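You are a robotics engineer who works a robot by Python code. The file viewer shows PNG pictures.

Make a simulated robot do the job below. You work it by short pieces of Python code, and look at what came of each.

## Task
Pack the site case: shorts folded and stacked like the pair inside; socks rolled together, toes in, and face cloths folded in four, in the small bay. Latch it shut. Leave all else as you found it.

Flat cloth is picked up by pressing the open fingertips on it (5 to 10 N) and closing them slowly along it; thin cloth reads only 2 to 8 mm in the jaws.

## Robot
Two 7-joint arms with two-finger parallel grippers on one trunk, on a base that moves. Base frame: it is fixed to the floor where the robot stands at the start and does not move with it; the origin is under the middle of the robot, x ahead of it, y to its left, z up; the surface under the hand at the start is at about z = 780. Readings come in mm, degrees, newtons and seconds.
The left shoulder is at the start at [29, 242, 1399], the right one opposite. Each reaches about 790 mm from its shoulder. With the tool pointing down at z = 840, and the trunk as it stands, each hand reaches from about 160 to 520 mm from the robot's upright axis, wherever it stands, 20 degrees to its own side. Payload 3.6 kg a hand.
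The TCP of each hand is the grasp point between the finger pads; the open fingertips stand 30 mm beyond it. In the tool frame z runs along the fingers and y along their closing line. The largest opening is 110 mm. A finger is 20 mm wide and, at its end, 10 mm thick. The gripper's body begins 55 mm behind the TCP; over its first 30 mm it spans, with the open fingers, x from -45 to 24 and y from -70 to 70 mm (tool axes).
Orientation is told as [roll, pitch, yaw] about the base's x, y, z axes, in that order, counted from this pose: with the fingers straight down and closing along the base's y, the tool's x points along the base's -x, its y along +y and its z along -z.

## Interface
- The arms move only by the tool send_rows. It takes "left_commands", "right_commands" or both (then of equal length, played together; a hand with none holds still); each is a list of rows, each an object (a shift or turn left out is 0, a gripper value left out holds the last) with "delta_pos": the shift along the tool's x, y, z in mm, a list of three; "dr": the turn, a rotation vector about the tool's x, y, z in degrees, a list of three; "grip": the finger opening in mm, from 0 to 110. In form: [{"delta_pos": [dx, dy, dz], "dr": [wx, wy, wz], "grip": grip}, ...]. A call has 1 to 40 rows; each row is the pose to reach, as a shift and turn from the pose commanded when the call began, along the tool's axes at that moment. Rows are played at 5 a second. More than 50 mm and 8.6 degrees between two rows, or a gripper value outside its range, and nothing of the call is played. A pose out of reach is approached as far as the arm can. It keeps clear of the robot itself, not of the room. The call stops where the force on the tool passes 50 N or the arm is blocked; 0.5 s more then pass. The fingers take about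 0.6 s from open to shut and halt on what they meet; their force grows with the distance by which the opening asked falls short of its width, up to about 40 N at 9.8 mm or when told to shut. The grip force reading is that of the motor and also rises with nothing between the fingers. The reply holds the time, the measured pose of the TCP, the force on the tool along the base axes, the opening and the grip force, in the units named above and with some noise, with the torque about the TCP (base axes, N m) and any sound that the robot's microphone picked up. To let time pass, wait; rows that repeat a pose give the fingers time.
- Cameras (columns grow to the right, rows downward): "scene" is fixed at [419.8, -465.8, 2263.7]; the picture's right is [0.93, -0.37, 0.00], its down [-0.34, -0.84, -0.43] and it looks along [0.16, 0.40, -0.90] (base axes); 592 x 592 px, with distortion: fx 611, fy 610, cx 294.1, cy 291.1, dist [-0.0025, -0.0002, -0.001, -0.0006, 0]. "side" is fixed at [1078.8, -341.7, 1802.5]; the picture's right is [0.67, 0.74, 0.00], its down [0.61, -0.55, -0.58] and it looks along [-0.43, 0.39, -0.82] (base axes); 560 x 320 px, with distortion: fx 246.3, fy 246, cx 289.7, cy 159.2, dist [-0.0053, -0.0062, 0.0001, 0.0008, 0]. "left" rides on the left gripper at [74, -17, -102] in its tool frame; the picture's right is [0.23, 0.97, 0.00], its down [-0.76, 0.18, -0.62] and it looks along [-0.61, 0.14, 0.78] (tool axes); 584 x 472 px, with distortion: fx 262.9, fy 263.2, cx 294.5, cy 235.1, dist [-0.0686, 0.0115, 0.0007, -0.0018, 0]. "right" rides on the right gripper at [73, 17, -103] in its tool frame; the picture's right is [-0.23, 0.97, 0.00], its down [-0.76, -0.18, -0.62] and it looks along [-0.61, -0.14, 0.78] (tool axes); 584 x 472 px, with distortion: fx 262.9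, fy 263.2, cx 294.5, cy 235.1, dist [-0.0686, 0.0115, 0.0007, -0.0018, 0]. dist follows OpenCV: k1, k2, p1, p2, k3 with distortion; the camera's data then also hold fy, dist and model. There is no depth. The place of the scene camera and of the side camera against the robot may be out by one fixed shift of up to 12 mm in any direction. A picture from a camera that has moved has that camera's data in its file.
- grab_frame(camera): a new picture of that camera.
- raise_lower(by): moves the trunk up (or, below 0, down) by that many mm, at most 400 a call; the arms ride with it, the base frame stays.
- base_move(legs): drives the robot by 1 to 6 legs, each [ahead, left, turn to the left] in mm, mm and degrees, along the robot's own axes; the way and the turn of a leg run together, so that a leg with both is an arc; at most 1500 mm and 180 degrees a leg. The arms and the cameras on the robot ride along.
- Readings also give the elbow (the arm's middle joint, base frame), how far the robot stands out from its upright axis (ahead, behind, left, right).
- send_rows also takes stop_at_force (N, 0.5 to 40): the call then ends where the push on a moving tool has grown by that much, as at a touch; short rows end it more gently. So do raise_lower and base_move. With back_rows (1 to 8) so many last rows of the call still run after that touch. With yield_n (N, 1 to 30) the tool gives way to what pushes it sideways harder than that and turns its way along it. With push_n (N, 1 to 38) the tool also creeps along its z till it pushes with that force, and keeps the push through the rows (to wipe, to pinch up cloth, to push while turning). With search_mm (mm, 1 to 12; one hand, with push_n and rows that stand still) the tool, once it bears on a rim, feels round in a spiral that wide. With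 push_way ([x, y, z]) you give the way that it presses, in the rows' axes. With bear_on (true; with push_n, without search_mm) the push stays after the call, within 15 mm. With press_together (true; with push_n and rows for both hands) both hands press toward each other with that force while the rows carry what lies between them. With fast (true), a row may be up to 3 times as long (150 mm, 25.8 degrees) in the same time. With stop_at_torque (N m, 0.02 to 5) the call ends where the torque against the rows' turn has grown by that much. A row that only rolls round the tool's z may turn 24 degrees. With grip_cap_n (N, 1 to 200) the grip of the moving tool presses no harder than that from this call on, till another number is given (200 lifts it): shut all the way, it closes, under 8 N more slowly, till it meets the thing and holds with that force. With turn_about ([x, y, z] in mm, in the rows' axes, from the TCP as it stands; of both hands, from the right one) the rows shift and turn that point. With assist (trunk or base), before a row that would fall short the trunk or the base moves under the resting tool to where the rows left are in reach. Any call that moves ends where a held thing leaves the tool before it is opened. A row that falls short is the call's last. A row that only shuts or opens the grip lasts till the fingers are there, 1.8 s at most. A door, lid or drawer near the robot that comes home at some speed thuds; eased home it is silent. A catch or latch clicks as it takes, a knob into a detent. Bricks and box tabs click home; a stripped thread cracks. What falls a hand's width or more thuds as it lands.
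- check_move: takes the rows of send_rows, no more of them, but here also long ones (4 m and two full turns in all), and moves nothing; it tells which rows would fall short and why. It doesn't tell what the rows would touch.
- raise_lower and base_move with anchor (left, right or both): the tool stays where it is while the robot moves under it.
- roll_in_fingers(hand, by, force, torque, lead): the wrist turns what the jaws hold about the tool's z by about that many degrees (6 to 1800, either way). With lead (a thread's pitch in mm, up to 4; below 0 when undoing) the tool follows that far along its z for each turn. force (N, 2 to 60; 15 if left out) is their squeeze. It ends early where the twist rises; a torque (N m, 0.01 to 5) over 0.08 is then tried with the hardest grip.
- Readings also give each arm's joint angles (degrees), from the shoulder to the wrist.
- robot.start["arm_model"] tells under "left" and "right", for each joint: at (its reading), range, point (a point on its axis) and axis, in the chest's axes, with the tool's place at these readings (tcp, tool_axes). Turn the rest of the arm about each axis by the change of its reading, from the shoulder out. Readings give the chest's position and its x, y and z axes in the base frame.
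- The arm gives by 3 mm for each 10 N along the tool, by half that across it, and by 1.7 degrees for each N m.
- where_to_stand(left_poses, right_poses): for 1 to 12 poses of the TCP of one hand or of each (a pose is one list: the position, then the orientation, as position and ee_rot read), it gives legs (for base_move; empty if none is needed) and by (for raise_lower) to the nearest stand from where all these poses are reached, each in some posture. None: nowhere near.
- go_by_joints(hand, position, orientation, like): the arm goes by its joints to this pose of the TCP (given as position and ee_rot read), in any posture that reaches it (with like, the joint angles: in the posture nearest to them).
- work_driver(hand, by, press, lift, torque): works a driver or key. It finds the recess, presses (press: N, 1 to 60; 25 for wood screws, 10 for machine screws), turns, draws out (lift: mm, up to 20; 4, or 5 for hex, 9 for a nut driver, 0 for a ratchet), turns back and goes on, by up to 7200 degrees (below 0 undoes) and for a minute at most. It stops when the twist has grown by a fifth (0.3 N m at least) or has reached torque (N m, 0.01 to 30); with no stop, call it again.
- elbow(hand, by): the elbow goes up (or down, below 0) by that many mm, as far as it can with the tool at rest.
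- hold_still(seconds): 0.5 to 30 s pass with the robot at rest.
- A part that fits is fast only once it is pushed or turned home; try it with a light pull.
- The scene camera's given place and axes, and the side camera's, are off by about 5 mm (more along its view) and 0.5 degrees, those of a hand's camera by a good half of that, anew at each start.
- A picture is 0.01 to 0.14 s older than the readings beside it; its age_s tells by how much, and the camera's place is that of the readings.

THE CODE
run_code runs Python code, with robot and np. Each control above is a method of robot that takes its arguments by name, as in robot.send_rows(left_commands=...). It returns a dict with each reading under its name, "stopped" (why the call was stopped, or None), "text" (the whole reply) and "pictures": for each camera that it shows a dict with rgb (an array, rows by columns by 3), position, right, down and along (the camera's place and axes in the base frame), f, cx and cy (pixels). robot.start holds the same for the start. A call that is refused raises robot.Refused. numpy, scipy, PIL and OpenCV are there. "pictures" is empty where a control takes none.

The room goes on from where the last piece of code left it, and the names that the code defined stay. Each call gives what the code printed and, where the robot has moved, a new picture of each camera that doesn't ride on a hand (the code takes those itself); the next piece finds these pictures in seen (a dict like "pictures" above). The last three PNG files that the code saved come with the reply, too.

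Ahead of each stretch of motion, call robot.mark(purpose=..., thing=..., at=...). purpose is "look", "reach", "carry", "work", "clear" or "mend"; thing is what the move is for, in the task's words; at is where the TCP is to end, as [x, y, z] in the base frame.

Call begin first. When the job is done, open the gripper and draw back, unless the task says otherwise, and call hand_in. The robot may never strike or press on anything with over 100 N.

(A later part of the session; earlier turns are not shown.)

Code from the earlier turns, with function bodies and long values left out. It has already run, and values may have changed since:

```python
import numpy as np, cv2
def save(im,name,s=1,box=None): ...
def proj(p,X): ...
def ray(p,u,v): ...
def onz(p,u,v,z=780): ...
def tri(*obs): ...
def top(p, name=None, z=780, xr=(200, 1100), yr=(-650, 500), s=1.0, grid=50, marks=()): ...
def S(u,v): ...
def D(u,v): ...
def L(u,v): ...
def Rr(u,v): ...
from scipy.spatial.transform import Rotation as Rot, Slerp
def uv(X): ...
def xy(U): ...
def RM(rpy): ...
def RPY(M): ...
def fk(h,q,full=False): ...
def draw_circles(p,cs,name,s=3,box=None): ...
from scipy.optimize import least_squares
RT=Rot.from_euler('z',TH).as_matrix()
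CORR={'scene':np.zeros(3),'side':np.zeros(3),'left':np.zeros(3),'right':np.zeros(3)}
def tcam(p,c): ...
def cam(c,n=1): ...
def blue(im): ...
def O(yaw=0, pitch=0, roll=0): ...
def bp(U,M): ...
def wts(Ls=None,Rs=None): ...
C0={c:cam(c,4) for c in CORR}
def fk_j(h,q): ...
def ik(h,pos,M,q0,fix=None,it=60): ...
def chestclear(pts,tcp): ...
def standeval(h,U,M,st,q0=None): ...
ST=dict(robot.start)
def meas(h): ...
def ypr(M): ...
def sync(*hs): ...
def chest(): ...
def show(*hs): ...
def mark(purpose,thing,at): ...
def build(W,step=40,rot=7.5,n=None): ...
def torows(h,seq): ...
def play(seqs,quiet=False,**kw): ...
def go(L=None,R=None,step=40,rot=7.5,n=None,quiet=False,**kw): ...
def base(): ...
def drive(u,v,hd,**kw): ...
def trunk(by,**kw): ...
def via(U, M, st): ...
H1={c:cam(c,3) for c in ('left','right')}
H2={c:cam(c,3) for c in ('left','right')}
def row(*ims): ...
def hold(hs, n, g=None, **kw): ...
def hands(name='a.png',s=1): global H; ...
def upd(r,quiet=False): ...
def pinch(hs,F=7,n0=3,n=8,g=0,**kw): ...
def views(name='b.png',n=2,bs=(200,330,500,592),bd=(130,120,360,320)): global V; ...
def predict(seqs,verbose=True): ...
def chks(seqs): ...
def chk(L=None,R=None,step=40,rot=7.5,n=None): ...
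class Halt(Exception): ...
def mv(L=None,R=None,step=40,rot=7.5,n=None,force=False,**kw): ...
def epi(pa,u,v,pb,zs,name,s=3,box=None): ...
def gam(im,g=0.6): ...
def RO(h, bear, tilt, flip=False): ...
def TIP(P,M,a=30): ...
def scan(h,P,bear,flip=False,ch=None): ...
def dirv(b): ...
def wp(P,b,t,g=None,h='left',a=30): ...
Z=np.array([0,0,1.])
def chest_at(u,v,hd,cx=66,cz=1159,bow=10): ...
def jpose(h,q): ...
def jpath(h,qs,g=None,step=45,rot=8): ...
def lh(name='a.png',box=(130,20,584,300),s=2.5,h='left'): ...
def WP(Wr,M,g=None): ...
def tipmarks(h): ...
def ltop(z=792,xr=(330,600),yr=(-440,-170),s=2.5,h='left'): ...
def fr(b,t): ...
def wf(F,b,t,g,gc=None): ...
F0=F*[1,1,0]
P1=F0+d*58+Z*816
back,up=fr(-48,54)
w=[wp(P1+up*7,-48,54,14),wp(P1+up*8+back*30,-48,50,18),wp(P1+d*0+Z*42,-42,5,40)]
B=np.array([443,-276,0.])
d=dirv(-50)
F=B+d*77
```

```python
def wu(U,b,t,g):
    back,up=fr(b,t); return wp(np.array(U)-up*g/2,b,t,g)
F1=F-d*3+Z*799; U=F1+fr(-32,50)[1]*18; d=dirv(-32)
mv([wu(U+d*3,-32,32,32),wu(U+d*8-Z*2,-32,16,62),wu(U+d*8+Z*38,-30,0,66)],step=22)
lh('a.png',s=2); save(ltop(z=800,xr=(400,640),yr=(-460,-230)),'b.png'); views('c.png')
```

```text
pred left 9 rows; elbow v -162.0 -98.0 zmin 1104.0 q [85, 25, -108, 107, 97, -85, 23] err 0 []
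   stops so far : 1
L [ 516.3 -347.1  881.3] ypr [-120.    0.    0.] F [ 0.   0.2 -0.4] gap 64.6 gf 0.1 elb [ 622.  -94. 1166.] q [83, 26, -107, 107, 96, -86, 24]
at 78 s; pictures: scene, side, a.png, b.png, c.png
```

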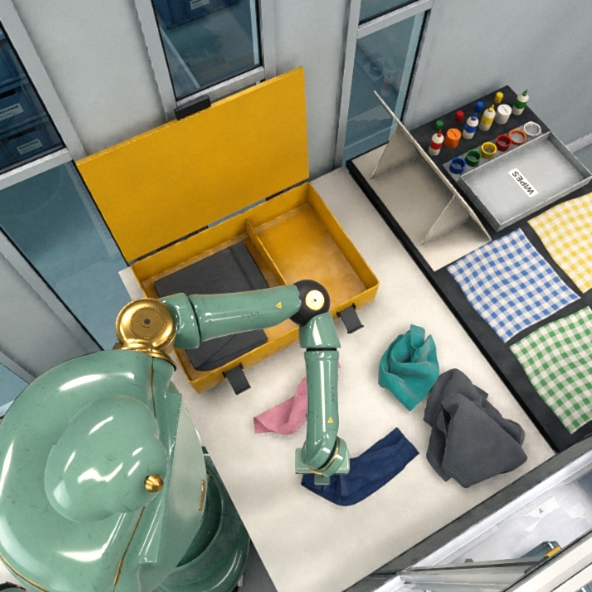

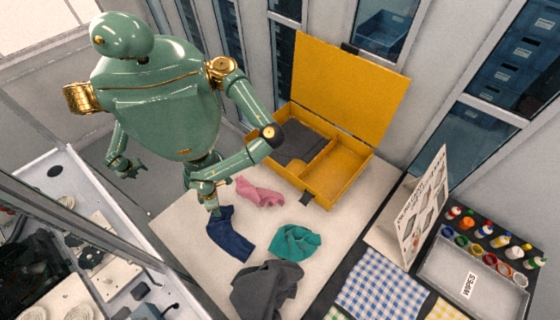

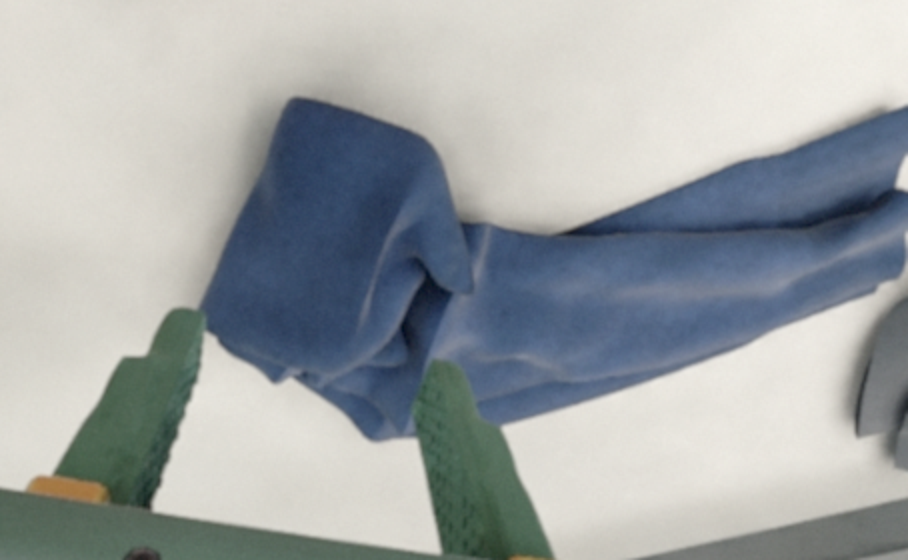

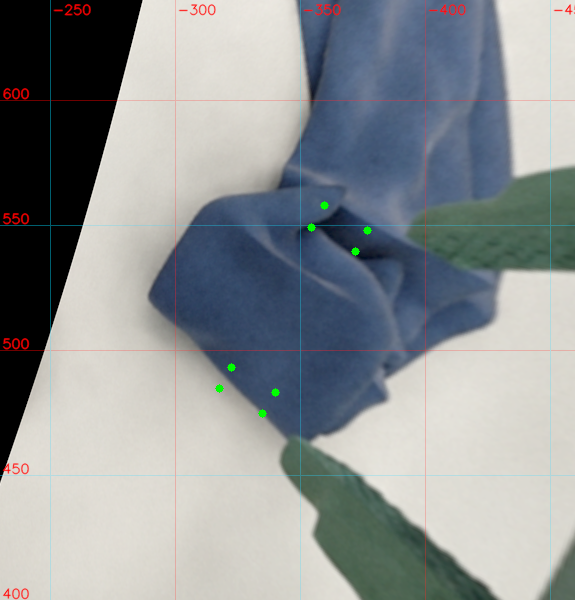

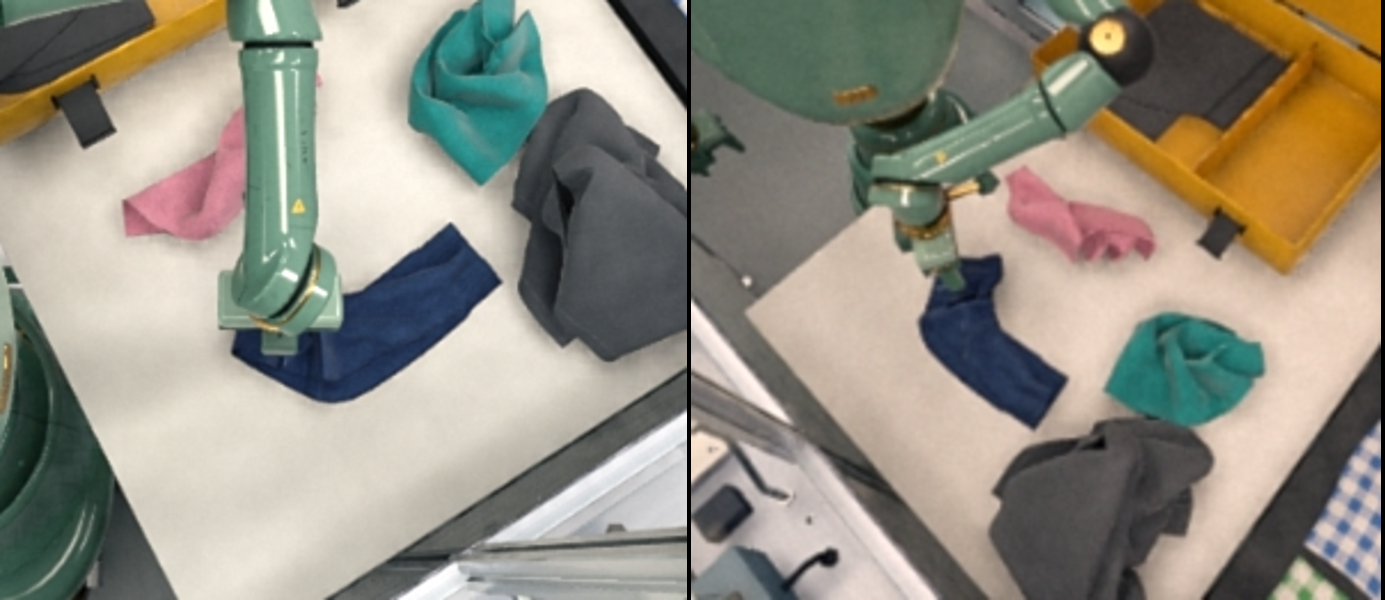

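```python
from scipy.ndimage import distance_transform_edt as edt, map_coordinates as mc
def bluemask(im):
    f=cv2.GaussianBlur(im,(0,0),0.7).astype(float); lum=f.mean(-1)
    b=((f[...,2]-f[...,0])>18)&(f[...,2]>f[...,1]+6)&(f[...,0]<125)
    w=(f.min(-1)>135)&(np.abs(f[...,0]-f[...,2])<45)&(f[...,0]>=f[...,2]-6)
    return b,w
def edgepts(p):
    b,w=bluemask(p['rgb']); n,lab,st,_=cv2.connectedComponentsWithStats(b.astype(np.uint8))
    b=np.isin(lab,[i for i in range(1,n) if st[i,4]>600])
    cs,_=cv2.findContours(b.astype(np.uint8),cv2.RETR_EXTERNAL,cv2.CHAIN_APPROX_NONE)
    pts=np.vstack([c[:,0] for c in cs]); dw=edt(~w); pts=pts[dw[pts[:,1],pts[:,0]]<3.2]
    g=cv2.GaussianBlur(p['rgb'][...,0].astype(np.float32),(0,0),1.0); gx=cv2.Sobel(g,cv2.CV_32F,1,0); gy=cv2.Sobel(g,cv2.CV_32F,0,1); out=[]
    for x,y in pts[::3]:
        nn=np.array([gx[y,x],gy[y,x]]); nn/=np.linalg.norm(nn)+1e-6; s=np.linspace(-3,3,25)
        m=np.hypot(mc(gx,[y+s*nn[1],x+s*nn[0]],order=1),mc(gy,[y+s*nn[1],x+s*nn[0]],order=1)); out.append([x,y]+s[m.argmax()]*nn)
    return np.array(out)
def und(p,pts):
    K=np.array([[p['f'],0,p['cx']],[0,p['fy'],p['cy']],[0,0,1.]])
    q=cv2.undistortPointsIter(pts[:,None].astype(float),K,np.array(p['dist'],float),None,None,(3,50,1e-9))[:,0]; return np.c_[q,np.ones(len(q))]
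def adj(p,x):
    A=np.array([p['right'],p['down'],p['along']]).T; q=dict(p); q['position']=p['position']+A@x[:3]; A=A@Rot.from_rotvec(np.radians(x[3:6])).as_matrix()
    q['right'],q['down'],q['along']=A.T; return q
def back(p,n,z=784.5):
    d=n@np.array([p['right'],p['down'],p['along']]); return (p['position']+d*((z-p['position'][2])/d[:,2])[:,None])[:,:2]
from scipy.spatial import cKDTree
obs=[('left',C0['left']),('left',H1['left']),('left',H2['left']),('right',C0['right']),('right',H1['right']),('right',H2['right']),('side',C0['side'])]
ns=und(C0['scene'],edgepts(C0['scene'])); R_=back(C0['scene'],ns); ns=ns[(R_[:,0]<720)&(R_[:,0]>330)&(R_[:,1]<-150)&(R_[:,1]>-600)]
NN=[]
for c,p in obs:
    n=und(p,edgepts(p)); B_=back(p,n); n=n[(B_[:,0]<730)&(B_[:,0]>330)&(B_[:,1]<-150)&(B_[:,1]>-600)]; NN.append(n); print(c,len(n))
idx={'left':0,'right':6,'scene':12,'side':18}
def res(x,rep=False):
    ref=back(adj(C0['scene'],x[12:18]),ns); T=cKDTree(ref); out=[]
    _,nb=T.query(ref,5); nr=np.array([np.linalg.svd(ref[i]-ref[i].mean(0))[2][1] for i in nb])
    for k,((c,p),n) in enumerate(zip(obs,NN)):
        q=adj(p,x[idx[c]:idx[c]+6]); 
        if c!='side': q['position']=q['position']+x[24+3*k:27+3*k]
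        B_=back(q,n); dd,ii=T.query(B_); e=((B_-ref[ii])*nr[ii]).sum(1); out.append(e/2.0*np.sqrt(25/len(e)))
        if rep: print(c,np.median(np.abs(e)).round(1),np.percentile(np.abs(e),90).round(1))
    pr=np.r_[[2.5]*3,[0.4]*3,[2.5]*3,[0.4]*3,[8]*3,[0.5]*3,[8]*3,[0.5]*3,[2]*18]
    return np.r_[np.concatenate(out),x/pr]
x=np.zeros(42); res(x,True)
sol=least_squares(res,x,loss='soft_l1',f_scale=1.0,diff_step=None,max_nfev=25); res(sol.x,True)
print(sol.x[:24].reshape(4,6).round(2),sol.x[24:].reshape(6,3).round(1))
```

```text
left 194
left 263
left 244
right 213
right 207
right 320
side 112
left 1.1 3.4
left 4.5 6.3
left 2.9 6.6
right 1.3 2.8
right 4.6 5.7
right 1.4 2.8
side 1.8 4.4
left 0.6 2.2
left 0.6 1.6
left 0.4 1.4
right 0.5 1.4
right 0.4 1.0
right 0.3 1.0
side 0.7 2.4
[[  0.73   1.37  -0.65   0.03   0.1    0.5 ]
 [  1.47  -1.54  -1.34   0.28   0.33   0.09]
 [ -1.75   0.46   1.27   0.06   0.03   0.31]
 [  3.23  -1.35 -10.63   0.05   0.06   0.1 ]] [[-1.3 -0.9 -0.7]
 [ 0.9  1.8  0.2]
 [ 1.3 -2.5  1.6]
 [ 0.3 -0.5  0.1]
 [-0.1  1.9 -0.2]
 [-1.5  0.2  0.1]]
at 78 s; pictures: none, as the robot has not moved
```

```python
CAL={c:sol.x[idx[c]:idx[c]+6].copy() for c in idx}
def tcam(p,c):
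    q=dict(p); q['position']=RT.T@np.array(p['position'])+CORR[c]
    for k in ('right','down','along'): q[k]=RT.T@np.array(p[k])
    return adj(q,CAL[c])
H['left']=cam('left',3); V={c:cam(c,3) for c in ('scene','side')}
kw=dict(z=786,xr=(400,800),yr=(-480,-180),s=1.5)
save(gam(row(top(H['left'],**kw),top(V['scene'],**kw),top(V['side'],**kw)),0.65),'a.png')
save(H['left']['rgb'],'b.png',1.5)
```

```text
at 78 s; pictures: a.png, b.png
```

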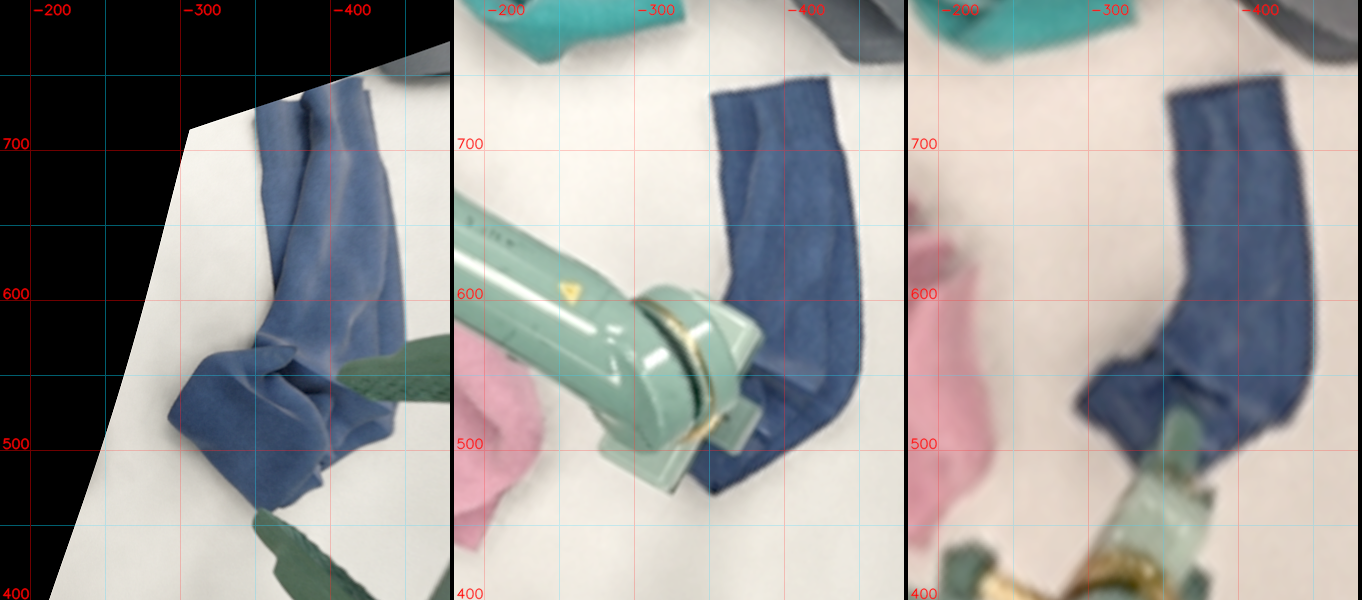

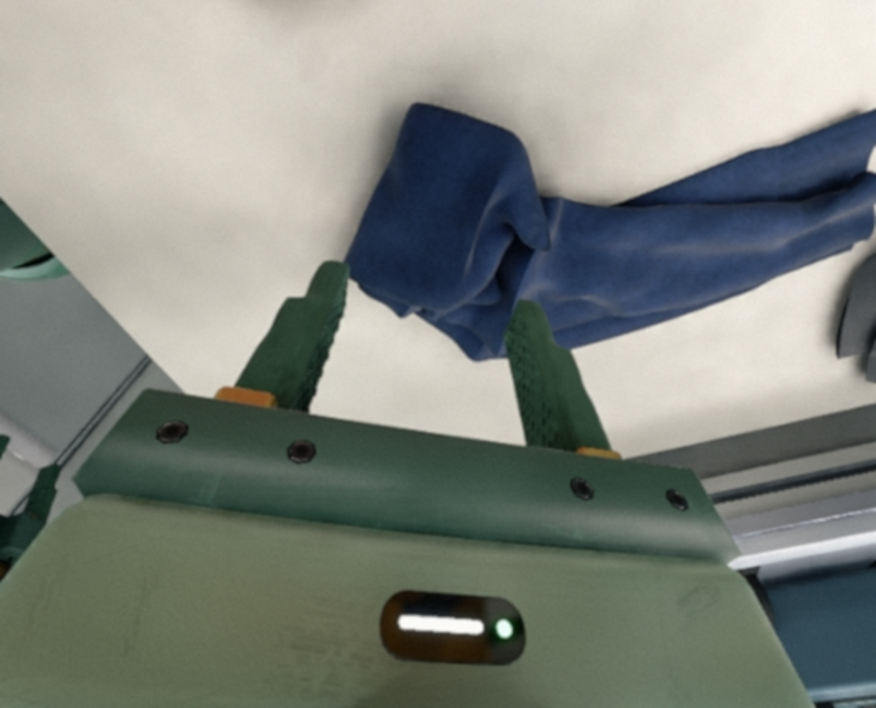

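```python
B=np.array([497,-323,0.]); d=dirv(-45); F=B+d*29+Z*798
mark('work','socks',B+d*115+Z*830)
mv([wf(F+Z*30-d*4,-45,-14,38),wf(F,-45,-18,36),wf(F,-45,-6,20),wf(F+Z*2,-45,6,8,0)],step=25,n=[0,2,2,2])
lh('a.png',s=2)
F0=F*[1,1,0]; d=dirv(-43)
mv([wp(F0+d*10+Z*826,-44,16),wp(F0+d*38+Z*840,-40,28)],step=18)
lh('b.png',s=2); views('c.png')
```

```text
pred left 9 rows; elbow v -109.0 -65.0 zmin 1115.0 q [80, 22, -110, 97, 99, -81, 0] err 0 []
   stops so far : 1
L [ 517.  -342.8  831. ] ypr [-135.    0.   -6.] F [ 0.3 -0.  -0.1] gap 4.9 gf 40.3 elb [ 612. -107. 1142.] q [79, 23, -109, 97, 99, -82, 0]
  pred left 4 rows; elbow v -174.0 -118.0 zmin 1150.0 q [82, 10, -107, 63, 139, -104, -14] err 0 []
   stops so far : 1
L [ 556.2 -378.3  867.2] ypr [-130.   -0.  -28.] F [0.6 0.  0.2] gap 4.9 gf 39.6 elb [ 591. -173. 1151.] q [81, 10, -106, 64, 138, -104, -13]
at 82 s; pictures: scene, side, a.png, b.png, c.png
```

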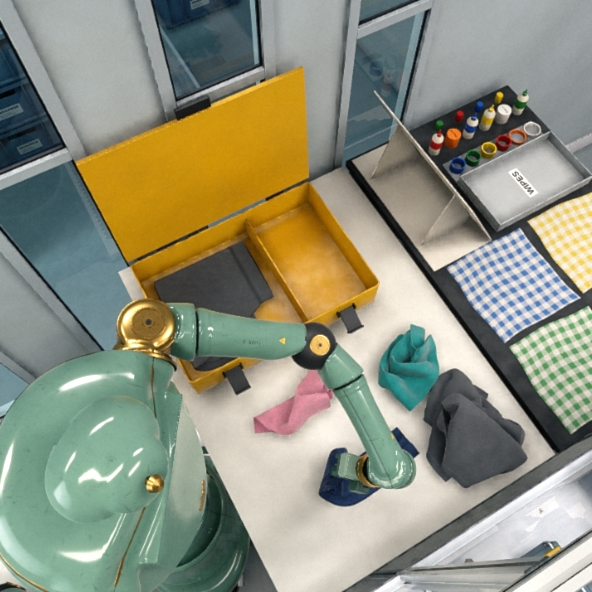

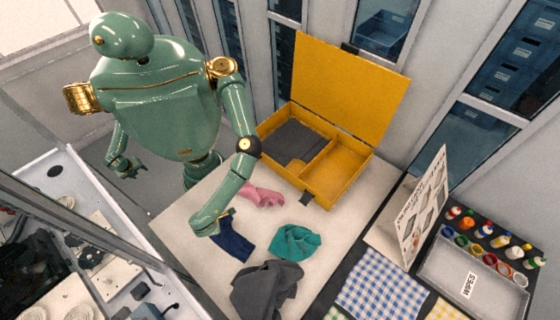

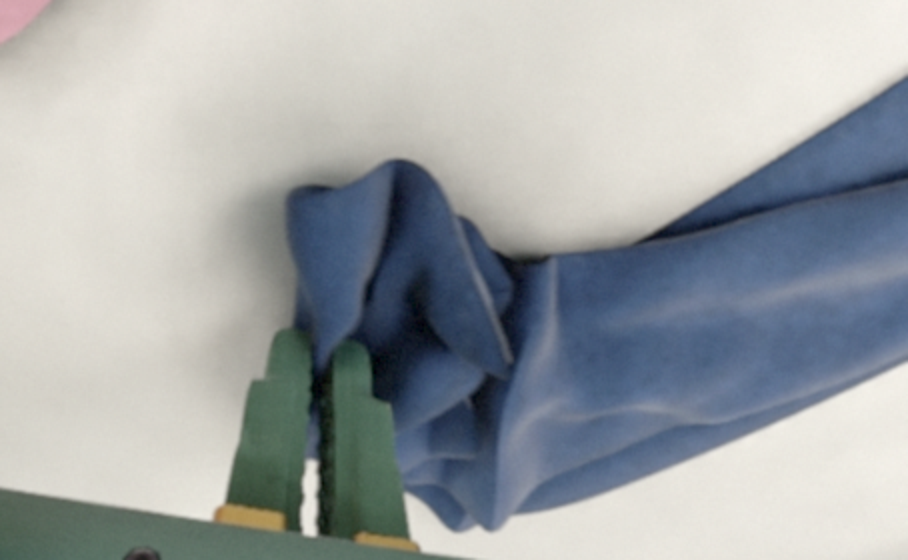

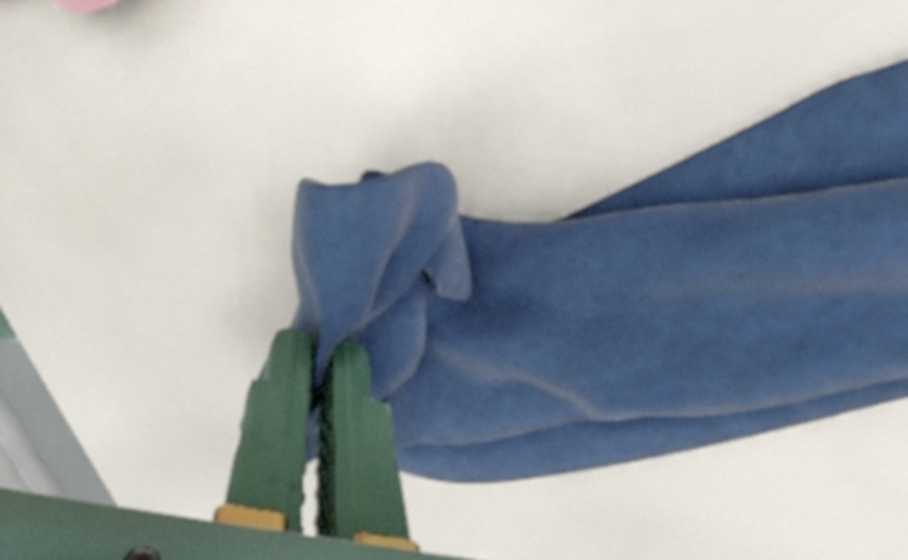

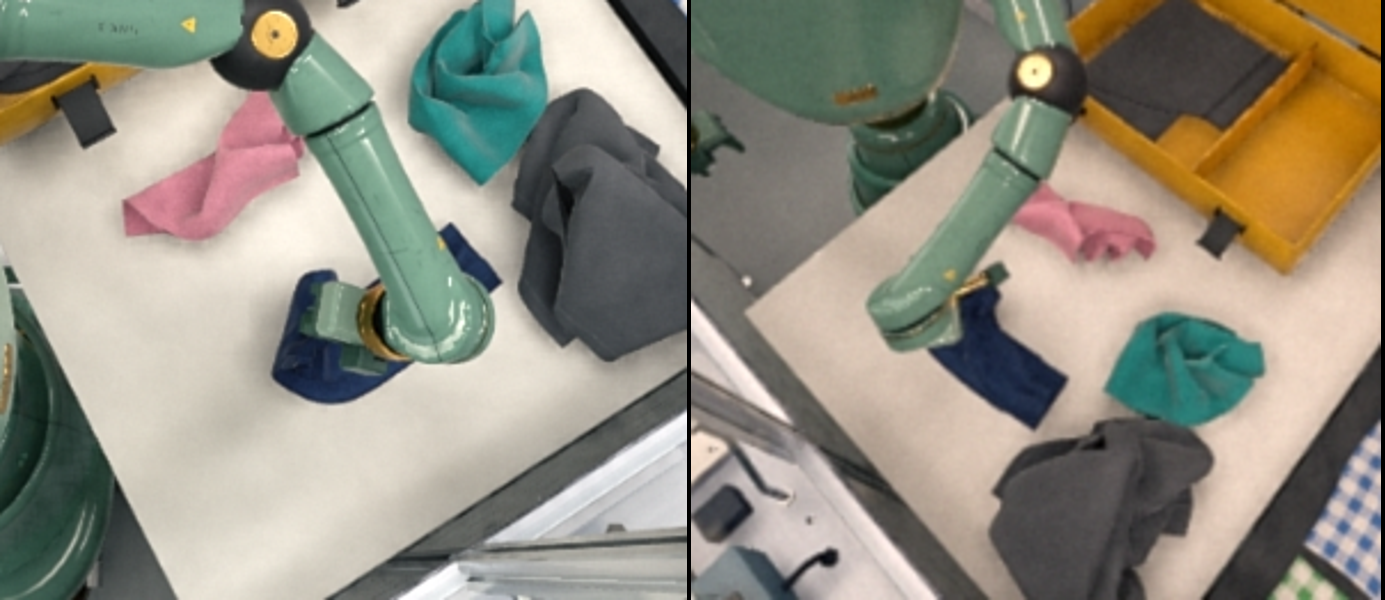

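```python
P1=np.array([582,-402,811.])
mv([wp([567,-390,832],-32,33),wp(P1,-22,36)],step=16)
lh('a.png',s=2)
back_,up=fr(-22,36); d=dirv(-22)
mv([wp(P1+up*8+Z*1,-22,36,18),wp(P1+up*8+back_*22+Z*4,-22,30,22),wp(P1-d*15+Z*52,-18,0,40)],step=22)
lh('b.png',s=2); V={c:cam(c,2) for c in ('scene','side')}
kw=dict(xr=(470,780),yr=(-490,-290),s=2)
save(gam(row(top(H['left'],z=800,**kw),top(V['scene'],z=790,**kw),top(V['side'],z=790,**kw)),0.65),'c.png')
```

```text
pred left 5 rows; elbow v -238.0 -184.0 zmin 1116.0 q [71, -13, -106, 2, 158, -122, -23] err 17 []
  check: left hand would fall short: row 5 (row 5: the arm is stretched; short by 14.0 mm and 4.0 degrees; the last pose is in reach with the trunk moved by -100.0 mm; with assist the robot looks for a place from which the rows are in reach)
Traceback (most recent call last):
  File "code44", line 3, in <module>
    mv([wp([567,-390,832],-32,33),wp(P1,-22,36)],step=16)
    ~~^^^^^^^^^^^^^^^^^^^^^^^^^^^^^^^^^^^^^^^^^^^^^^^^^^^
  File "code19", line 37, in mv
    if not chks(seqs) and not force: raise Halt('not moved')
                                     ^^^^^^^^^^^^^^^^^^^^^^^
Halt: not moved
at 82 s; pictures: scene, side
```

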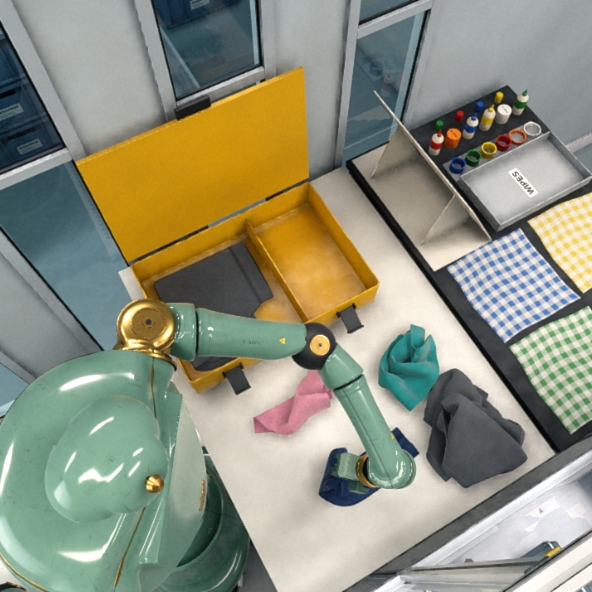

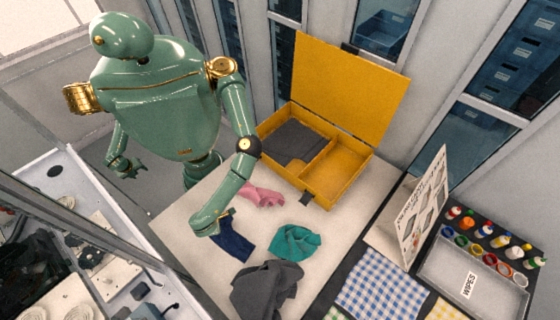

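```python
trunk(-80,anchor='left')
P1=np.array([582,-402,811.])
mv([wp([567,-390,832],-32,35),wp(P1,-22,42)],step=16)
lh('a.png',s=2)
back_,up=fr(-22,42); d=dirv(-22)
mv([wp(P1+up*8+Z*1,-22,42,18),wp(P1+up*8+back_*22+Z*4,-22,36,22),wp(P1-d*15+Z*52,-18,0,40)],step=22)
lh('b.png',s=2); V={c:cam(c,2) for c in ('scene','side')}
kw=dict(xr=(470,780),yr=(-490,-290),s=2)
save(gam(row(top(H['left'],z=800,**kw),top(V['scene'],z=790,**kw),top(V['side'],z=790,**kw)),0.65),'c.png')
```

```text
stops so far : 1
chest [ 196. -240. 1161.] bow 9.9 [-273.0, 490.0]
L [ 556.3 -378.4  867.6] ypr [-130.   -0.  -28.] F [ 0.7 -0.2  0.2] gap 4.9 gf 39.7 elb [ 634. -161. 1124.] q [95, 16, -106, 81, 146, -107, -2]
R [   8.1 -476.4  664.9] ypr [ -8. -15.  10.] F [0.2 0.7 0. ] gap 57.8 gf 0.0 elb [-109. -302.  959.] q [-46, -6, 18, 127, 154, 110, 102]
  pred left 5 rows; elbow v -214.0 -169.0 zmin 1071.0 q [85, 4, -102, 39, 164, -125, -2] err 0 []
   stops so far : 1
L [ 600.4 -409.3  832.8] ypr [-112.    0.  -42.] F [ 0.8 -0.   0.8] gap 4.9 gf 39.8 elb [ 595. -212. 1068.] q [84, 5, -100, 40, 163, -126, -1]
  pred left 8 rows; elbow v -204.0 -127.0 zmin 1073.0 q [101, 23, -105, 102, 114, -90, 31] err 0 []
   stops so far : 1
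L [ 568.1 -397.1  891.7] ypr [-108.   -0.    0.] F [-0.1 -0.2 -0.3] gap 39.9 gf 0.0 elb [ 646. -123. 1130.] q [96, 24, -98, 102, 113, -97, 34]
at 88 s; pictures: scene, side, a.png, b.png, c.png
```

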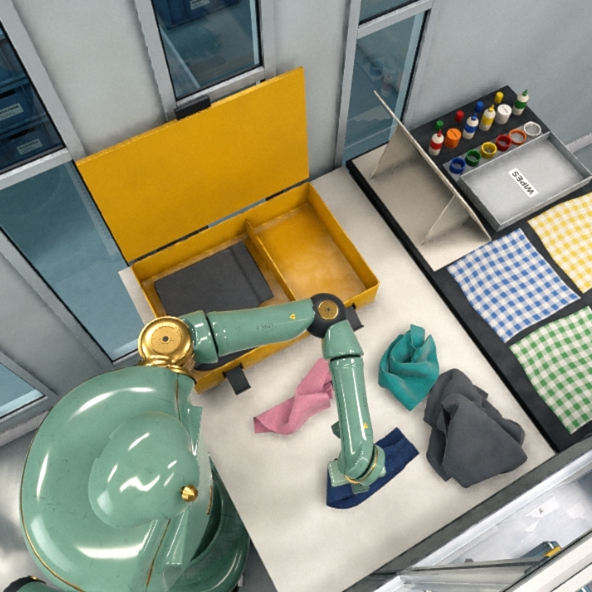

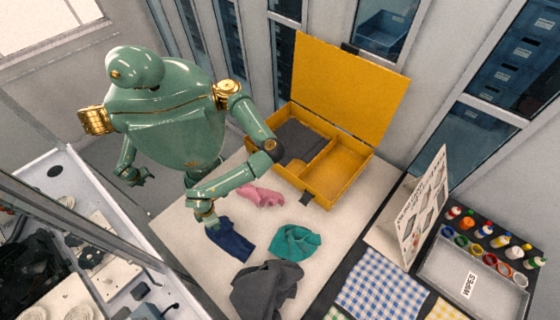

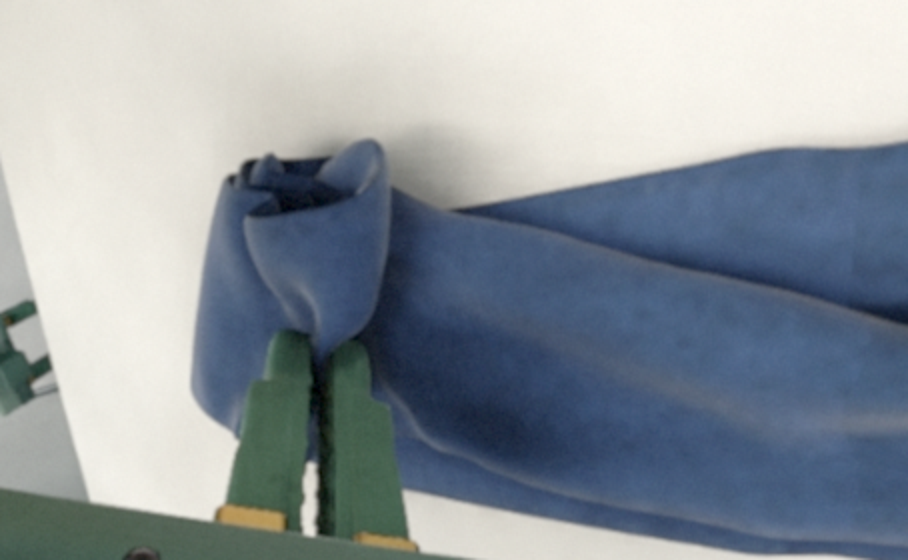

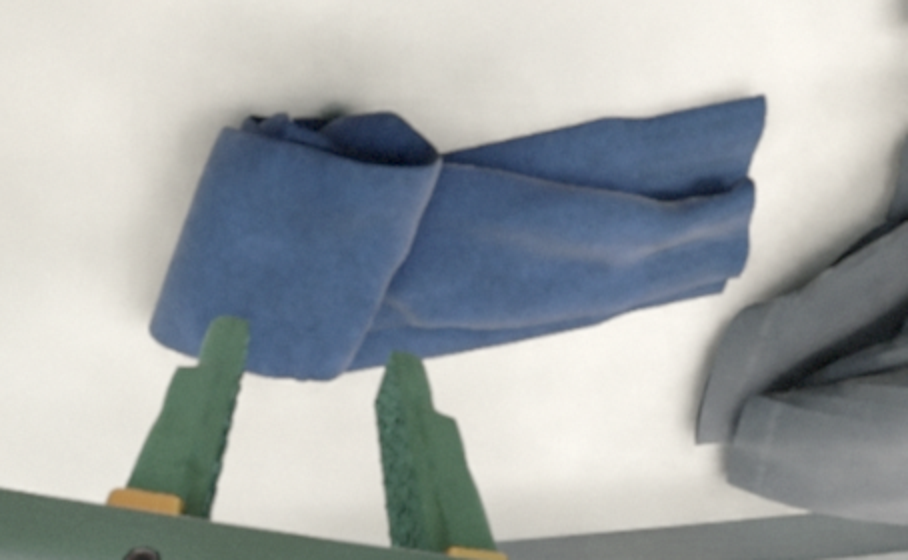

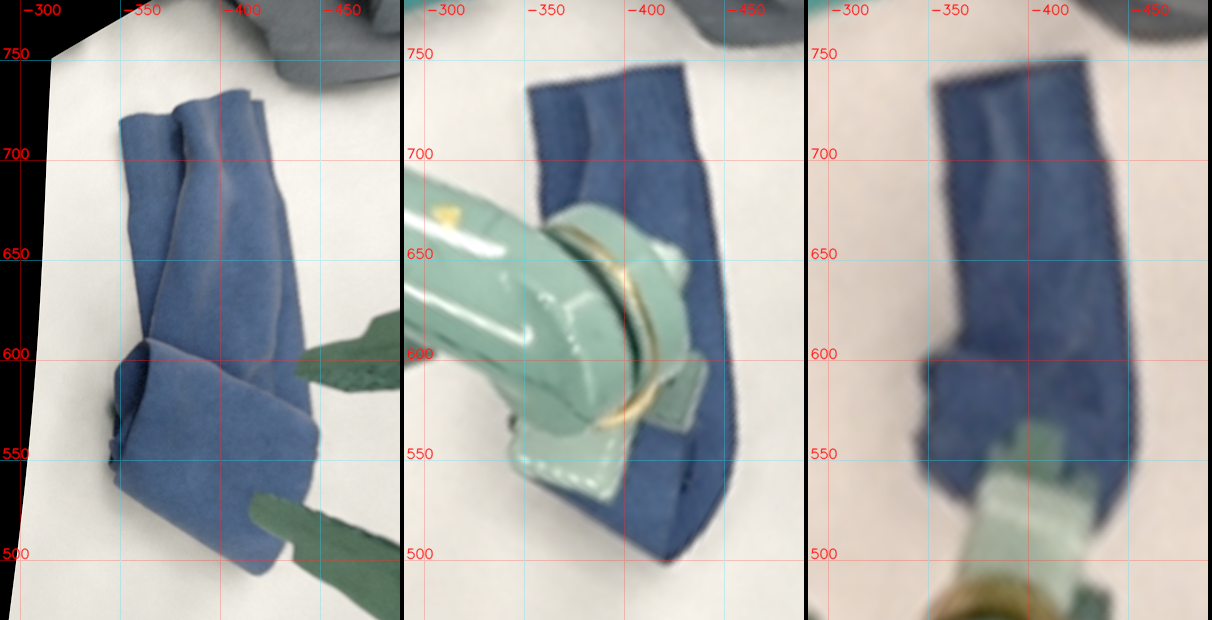

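```python
def flip(B,b0,zF,t0,P1,b1,top_z,t1=40,s=29,g=38):
    B=np.array(list(B)+[0.]); d=dirv(b0); F=B+d*s+Z*zF; P1=np.array(P1,float); F0=F*[1,1,0]; D_=(P1-F)*[1,1,0]
    mark('work','socks',TIP(P1,RO('left',b1,t1)))
    mv([wf(F+Z*30-d*4,b0,t0+4,g+2),wf(F,b0,t0,g),wf(F,b0,t0/2+2,g*0.55),wf(F+Z*2,b0,4,8,0)],step=25,n=[0,2,2,2])
    print('gap',ST['left_finger_gap'])
    if ST['left_finger_gap']<2: raise Halt('empty')
    mv([wp(F0+D_*0.1+Z*(zF+0.7*(top_z-zF)),b0,14),wp(F0+D_*0.42+Z*top_z,b0+0.3*(b1-b0),25),wp(F0+D_*0.77+Z*(top_z-9),b0+0.65*(b1-b0),t1-6),wp(P1,b1,t1)],step=18)
    lh('a.png',s=2)
def letgo(P1,b1,t1):
    P1=np.array(P1,float); back_,up=fr(b1,t1); d=dirv(b1)
    mv([wp(P1+up*8+Z*1,b1,t1,18),wp(P1+up*8+back_*22+Z*4,b1,t1-6,22),wp(P1-d*20+Z*52,b1,-4,40)],step=22)
    lh('b.png',s=2)
flip((517,-384),-28,801,-22,(627,-409,814),0,846,t1=33)
letgo((627,-409,814),0,33)
kw=dict(xr=(500,780),yr=(-490,-290),s=2)
V={c:cam(c,2) for c in ('scene','side')}
save(gam(row(top(H['left'],z=803,**kw),top(V['scene'],z=790,**kw),top(V['side'],z=790,**kw)),0.65),'c.png')
```

```text
pred left 9 rows; elbow v -141.0 -125.0 zmin 1086.0 q [90, 21, -102, 99, 109, -91, 22] err 0 []
   stops so far : 1
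L [ 541.1 -397.   832.2] ypr [-118.   -0.   -4.] F [ 0.1 -0.   0.5] gap 5.3 gf 40.1 elb [ 638. -136. 1095.] q [89, 21, -102, 99, 109, -92, 22]
gap 5.3
  pred left 8 rows; elbow v -159.0 -139.0 zmin 1081.0 q [86, 16, -96, 52, 150, -105, 8] err 0 []
   stops so far : 1
L [ 643.3 -408.9  838.7] ypr [-90.   0. -33.] F [ 0.9 -0.2  1.1] gap 4.9 gf 40.0 elb [ 626. -159. 1078.] q [86, 16, -95, 52, 149, -106, 8]
  pred left 8 rows; elbow v -153.0 -127.0 zmin 1082.0 q [103, 22, -107, 96, 114, -90, 44] err 0 []
   stops so far : 1
L [ 604.5 -409.1  895.1] ypr [-90.   0.   4.] F [-0.3  0.1 -0.2] gap 39.9 gf 0.1 elb [ 644. -135. 1165.] q [103, 22, -107, 97, 113, -89, 45]
at 96 s; pictures: scene, side, a.png, b.png, c.png
```

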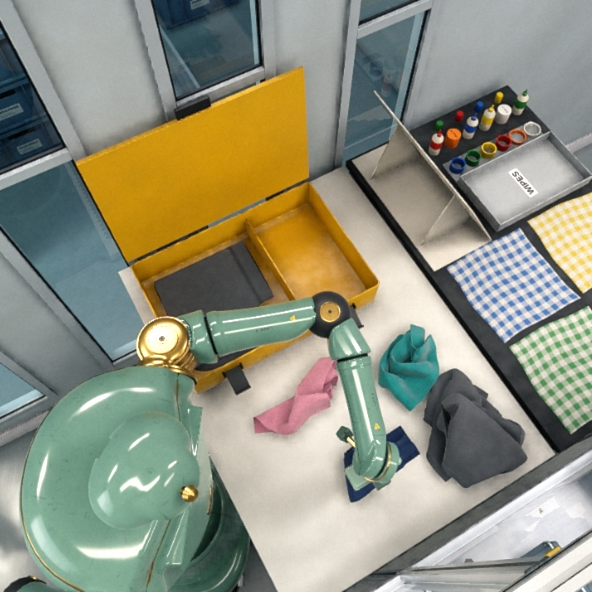

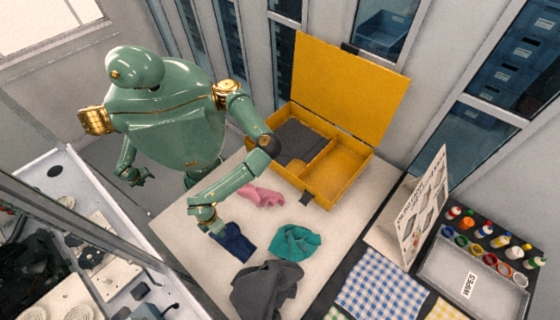

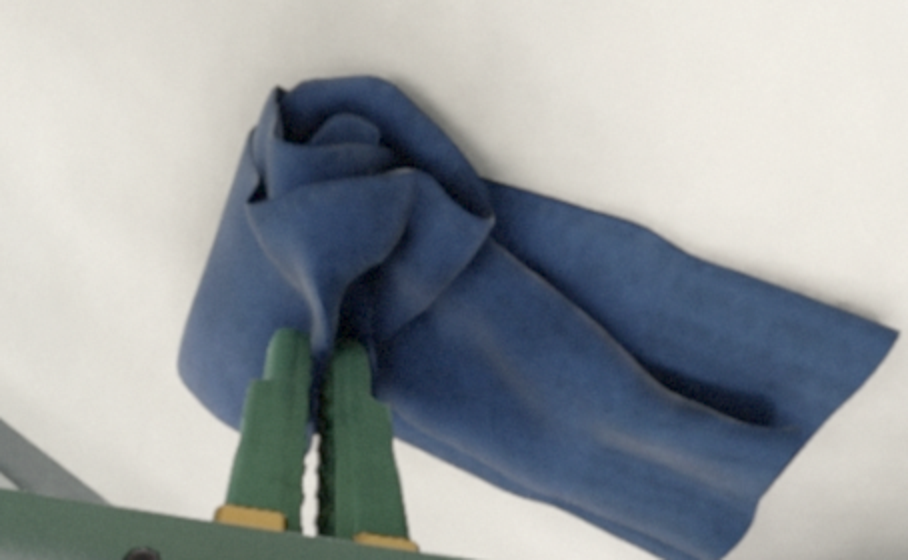

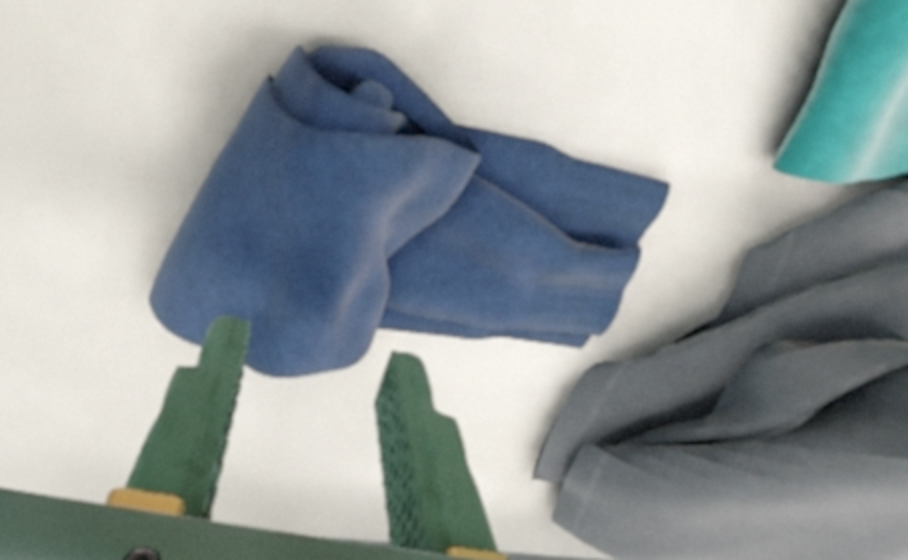

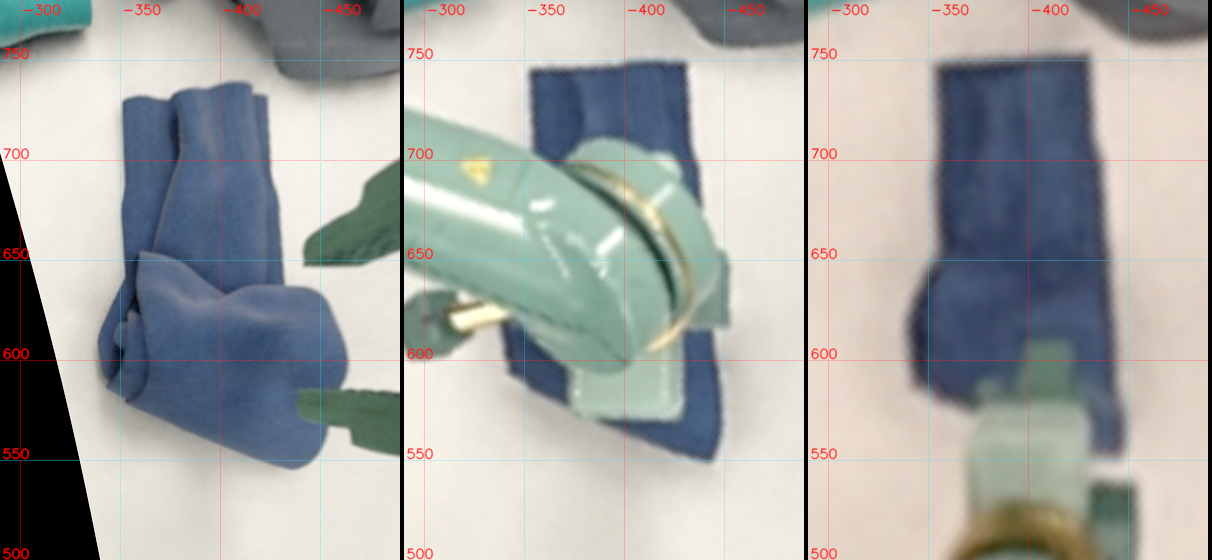

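```python
def maxtilt(P,b):
    for t in range(45,-25,-5):
        w=wp(P,b,t); r=robot.check_move(left_commands=torows('left',[(w[0],w[1],40)]))
        if 'every row' in r['text']: return t
print(maxtilt([680,-398,816],4),maxtilt([660,-390,816],4),maxtilt([730,-395,816],4))
```

```text
35 45 25
at 96 s; pictures: scene, side
```

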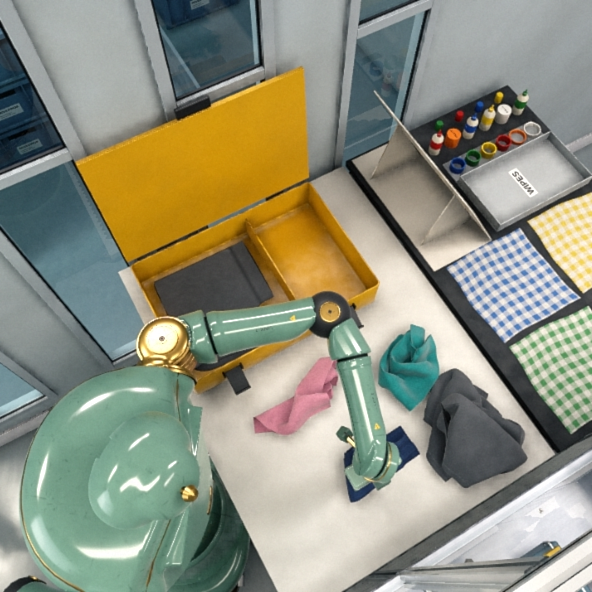

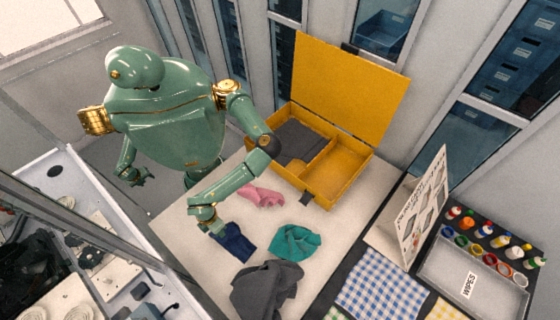

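```python
P1=(679,-394,816)
flip((564,-394),-18,806,-26,P1,8,850,t1=32,s=32,g=41)
letgo(P1,8,32)
kw=dict(xr=(540,800),yr=(-490,-290),s=2)
V={c:cam(c,2) for c in ('scene','side')}
save(gam(row(top(H['left'],z=803,**kw),top(V['scene'],z=790,**kw),top(V['side'],z=790,**kw)),0.65),'c.png')
```

```text
pred left 10 rows; elbow v -159.0 -136.0 zmin 1128.0 q [96, 21, -109, 91, 114, -83, 18] err 0 []
   stops so far : 1
L [ 592.8 -403.1  837.4] ypr [-108.    0.   -4.] F [-0.  -0.1  0.4] gap 6.5 gf 14.5 elb [ 642. -136. 1124.] q [95, 21, -108, 91, 114, -84, 19]
gap 6.5
  pred left 8 rows; elbow v -156.0 -138.0 zmin 1090.0 q [88, 17, -101, 43, 155, -104, 4] err 0 []
   stops so far : 1
L [ 693.9 -391.3  841.4] ypr [-82.   0. -32.] F [ 0.7 -0.1  0.4] gap 6.1 gf 13.1 elb [ 630. -150. 1081.] q [86, 18, -94, 44, 150, -107, 8]
  pred left 7 rows; elbow v -147.0 -113.0 zmin 1083.0 q [103, 24, -107, 89, 115, -90, 42] err 0 []
   stops so far : 1
L [ 657.6 -397.   896.9] ypr [-82.   0.   4.] F [-0.1  0.1 -0.1] gap 40.3 gf 0.1 elb [ 650. -117. 1152.] q [100, 25, -103, 90, 114, -93, 44]
at 102 s; pictures: scene, side, a.png, b.png, c.png
```

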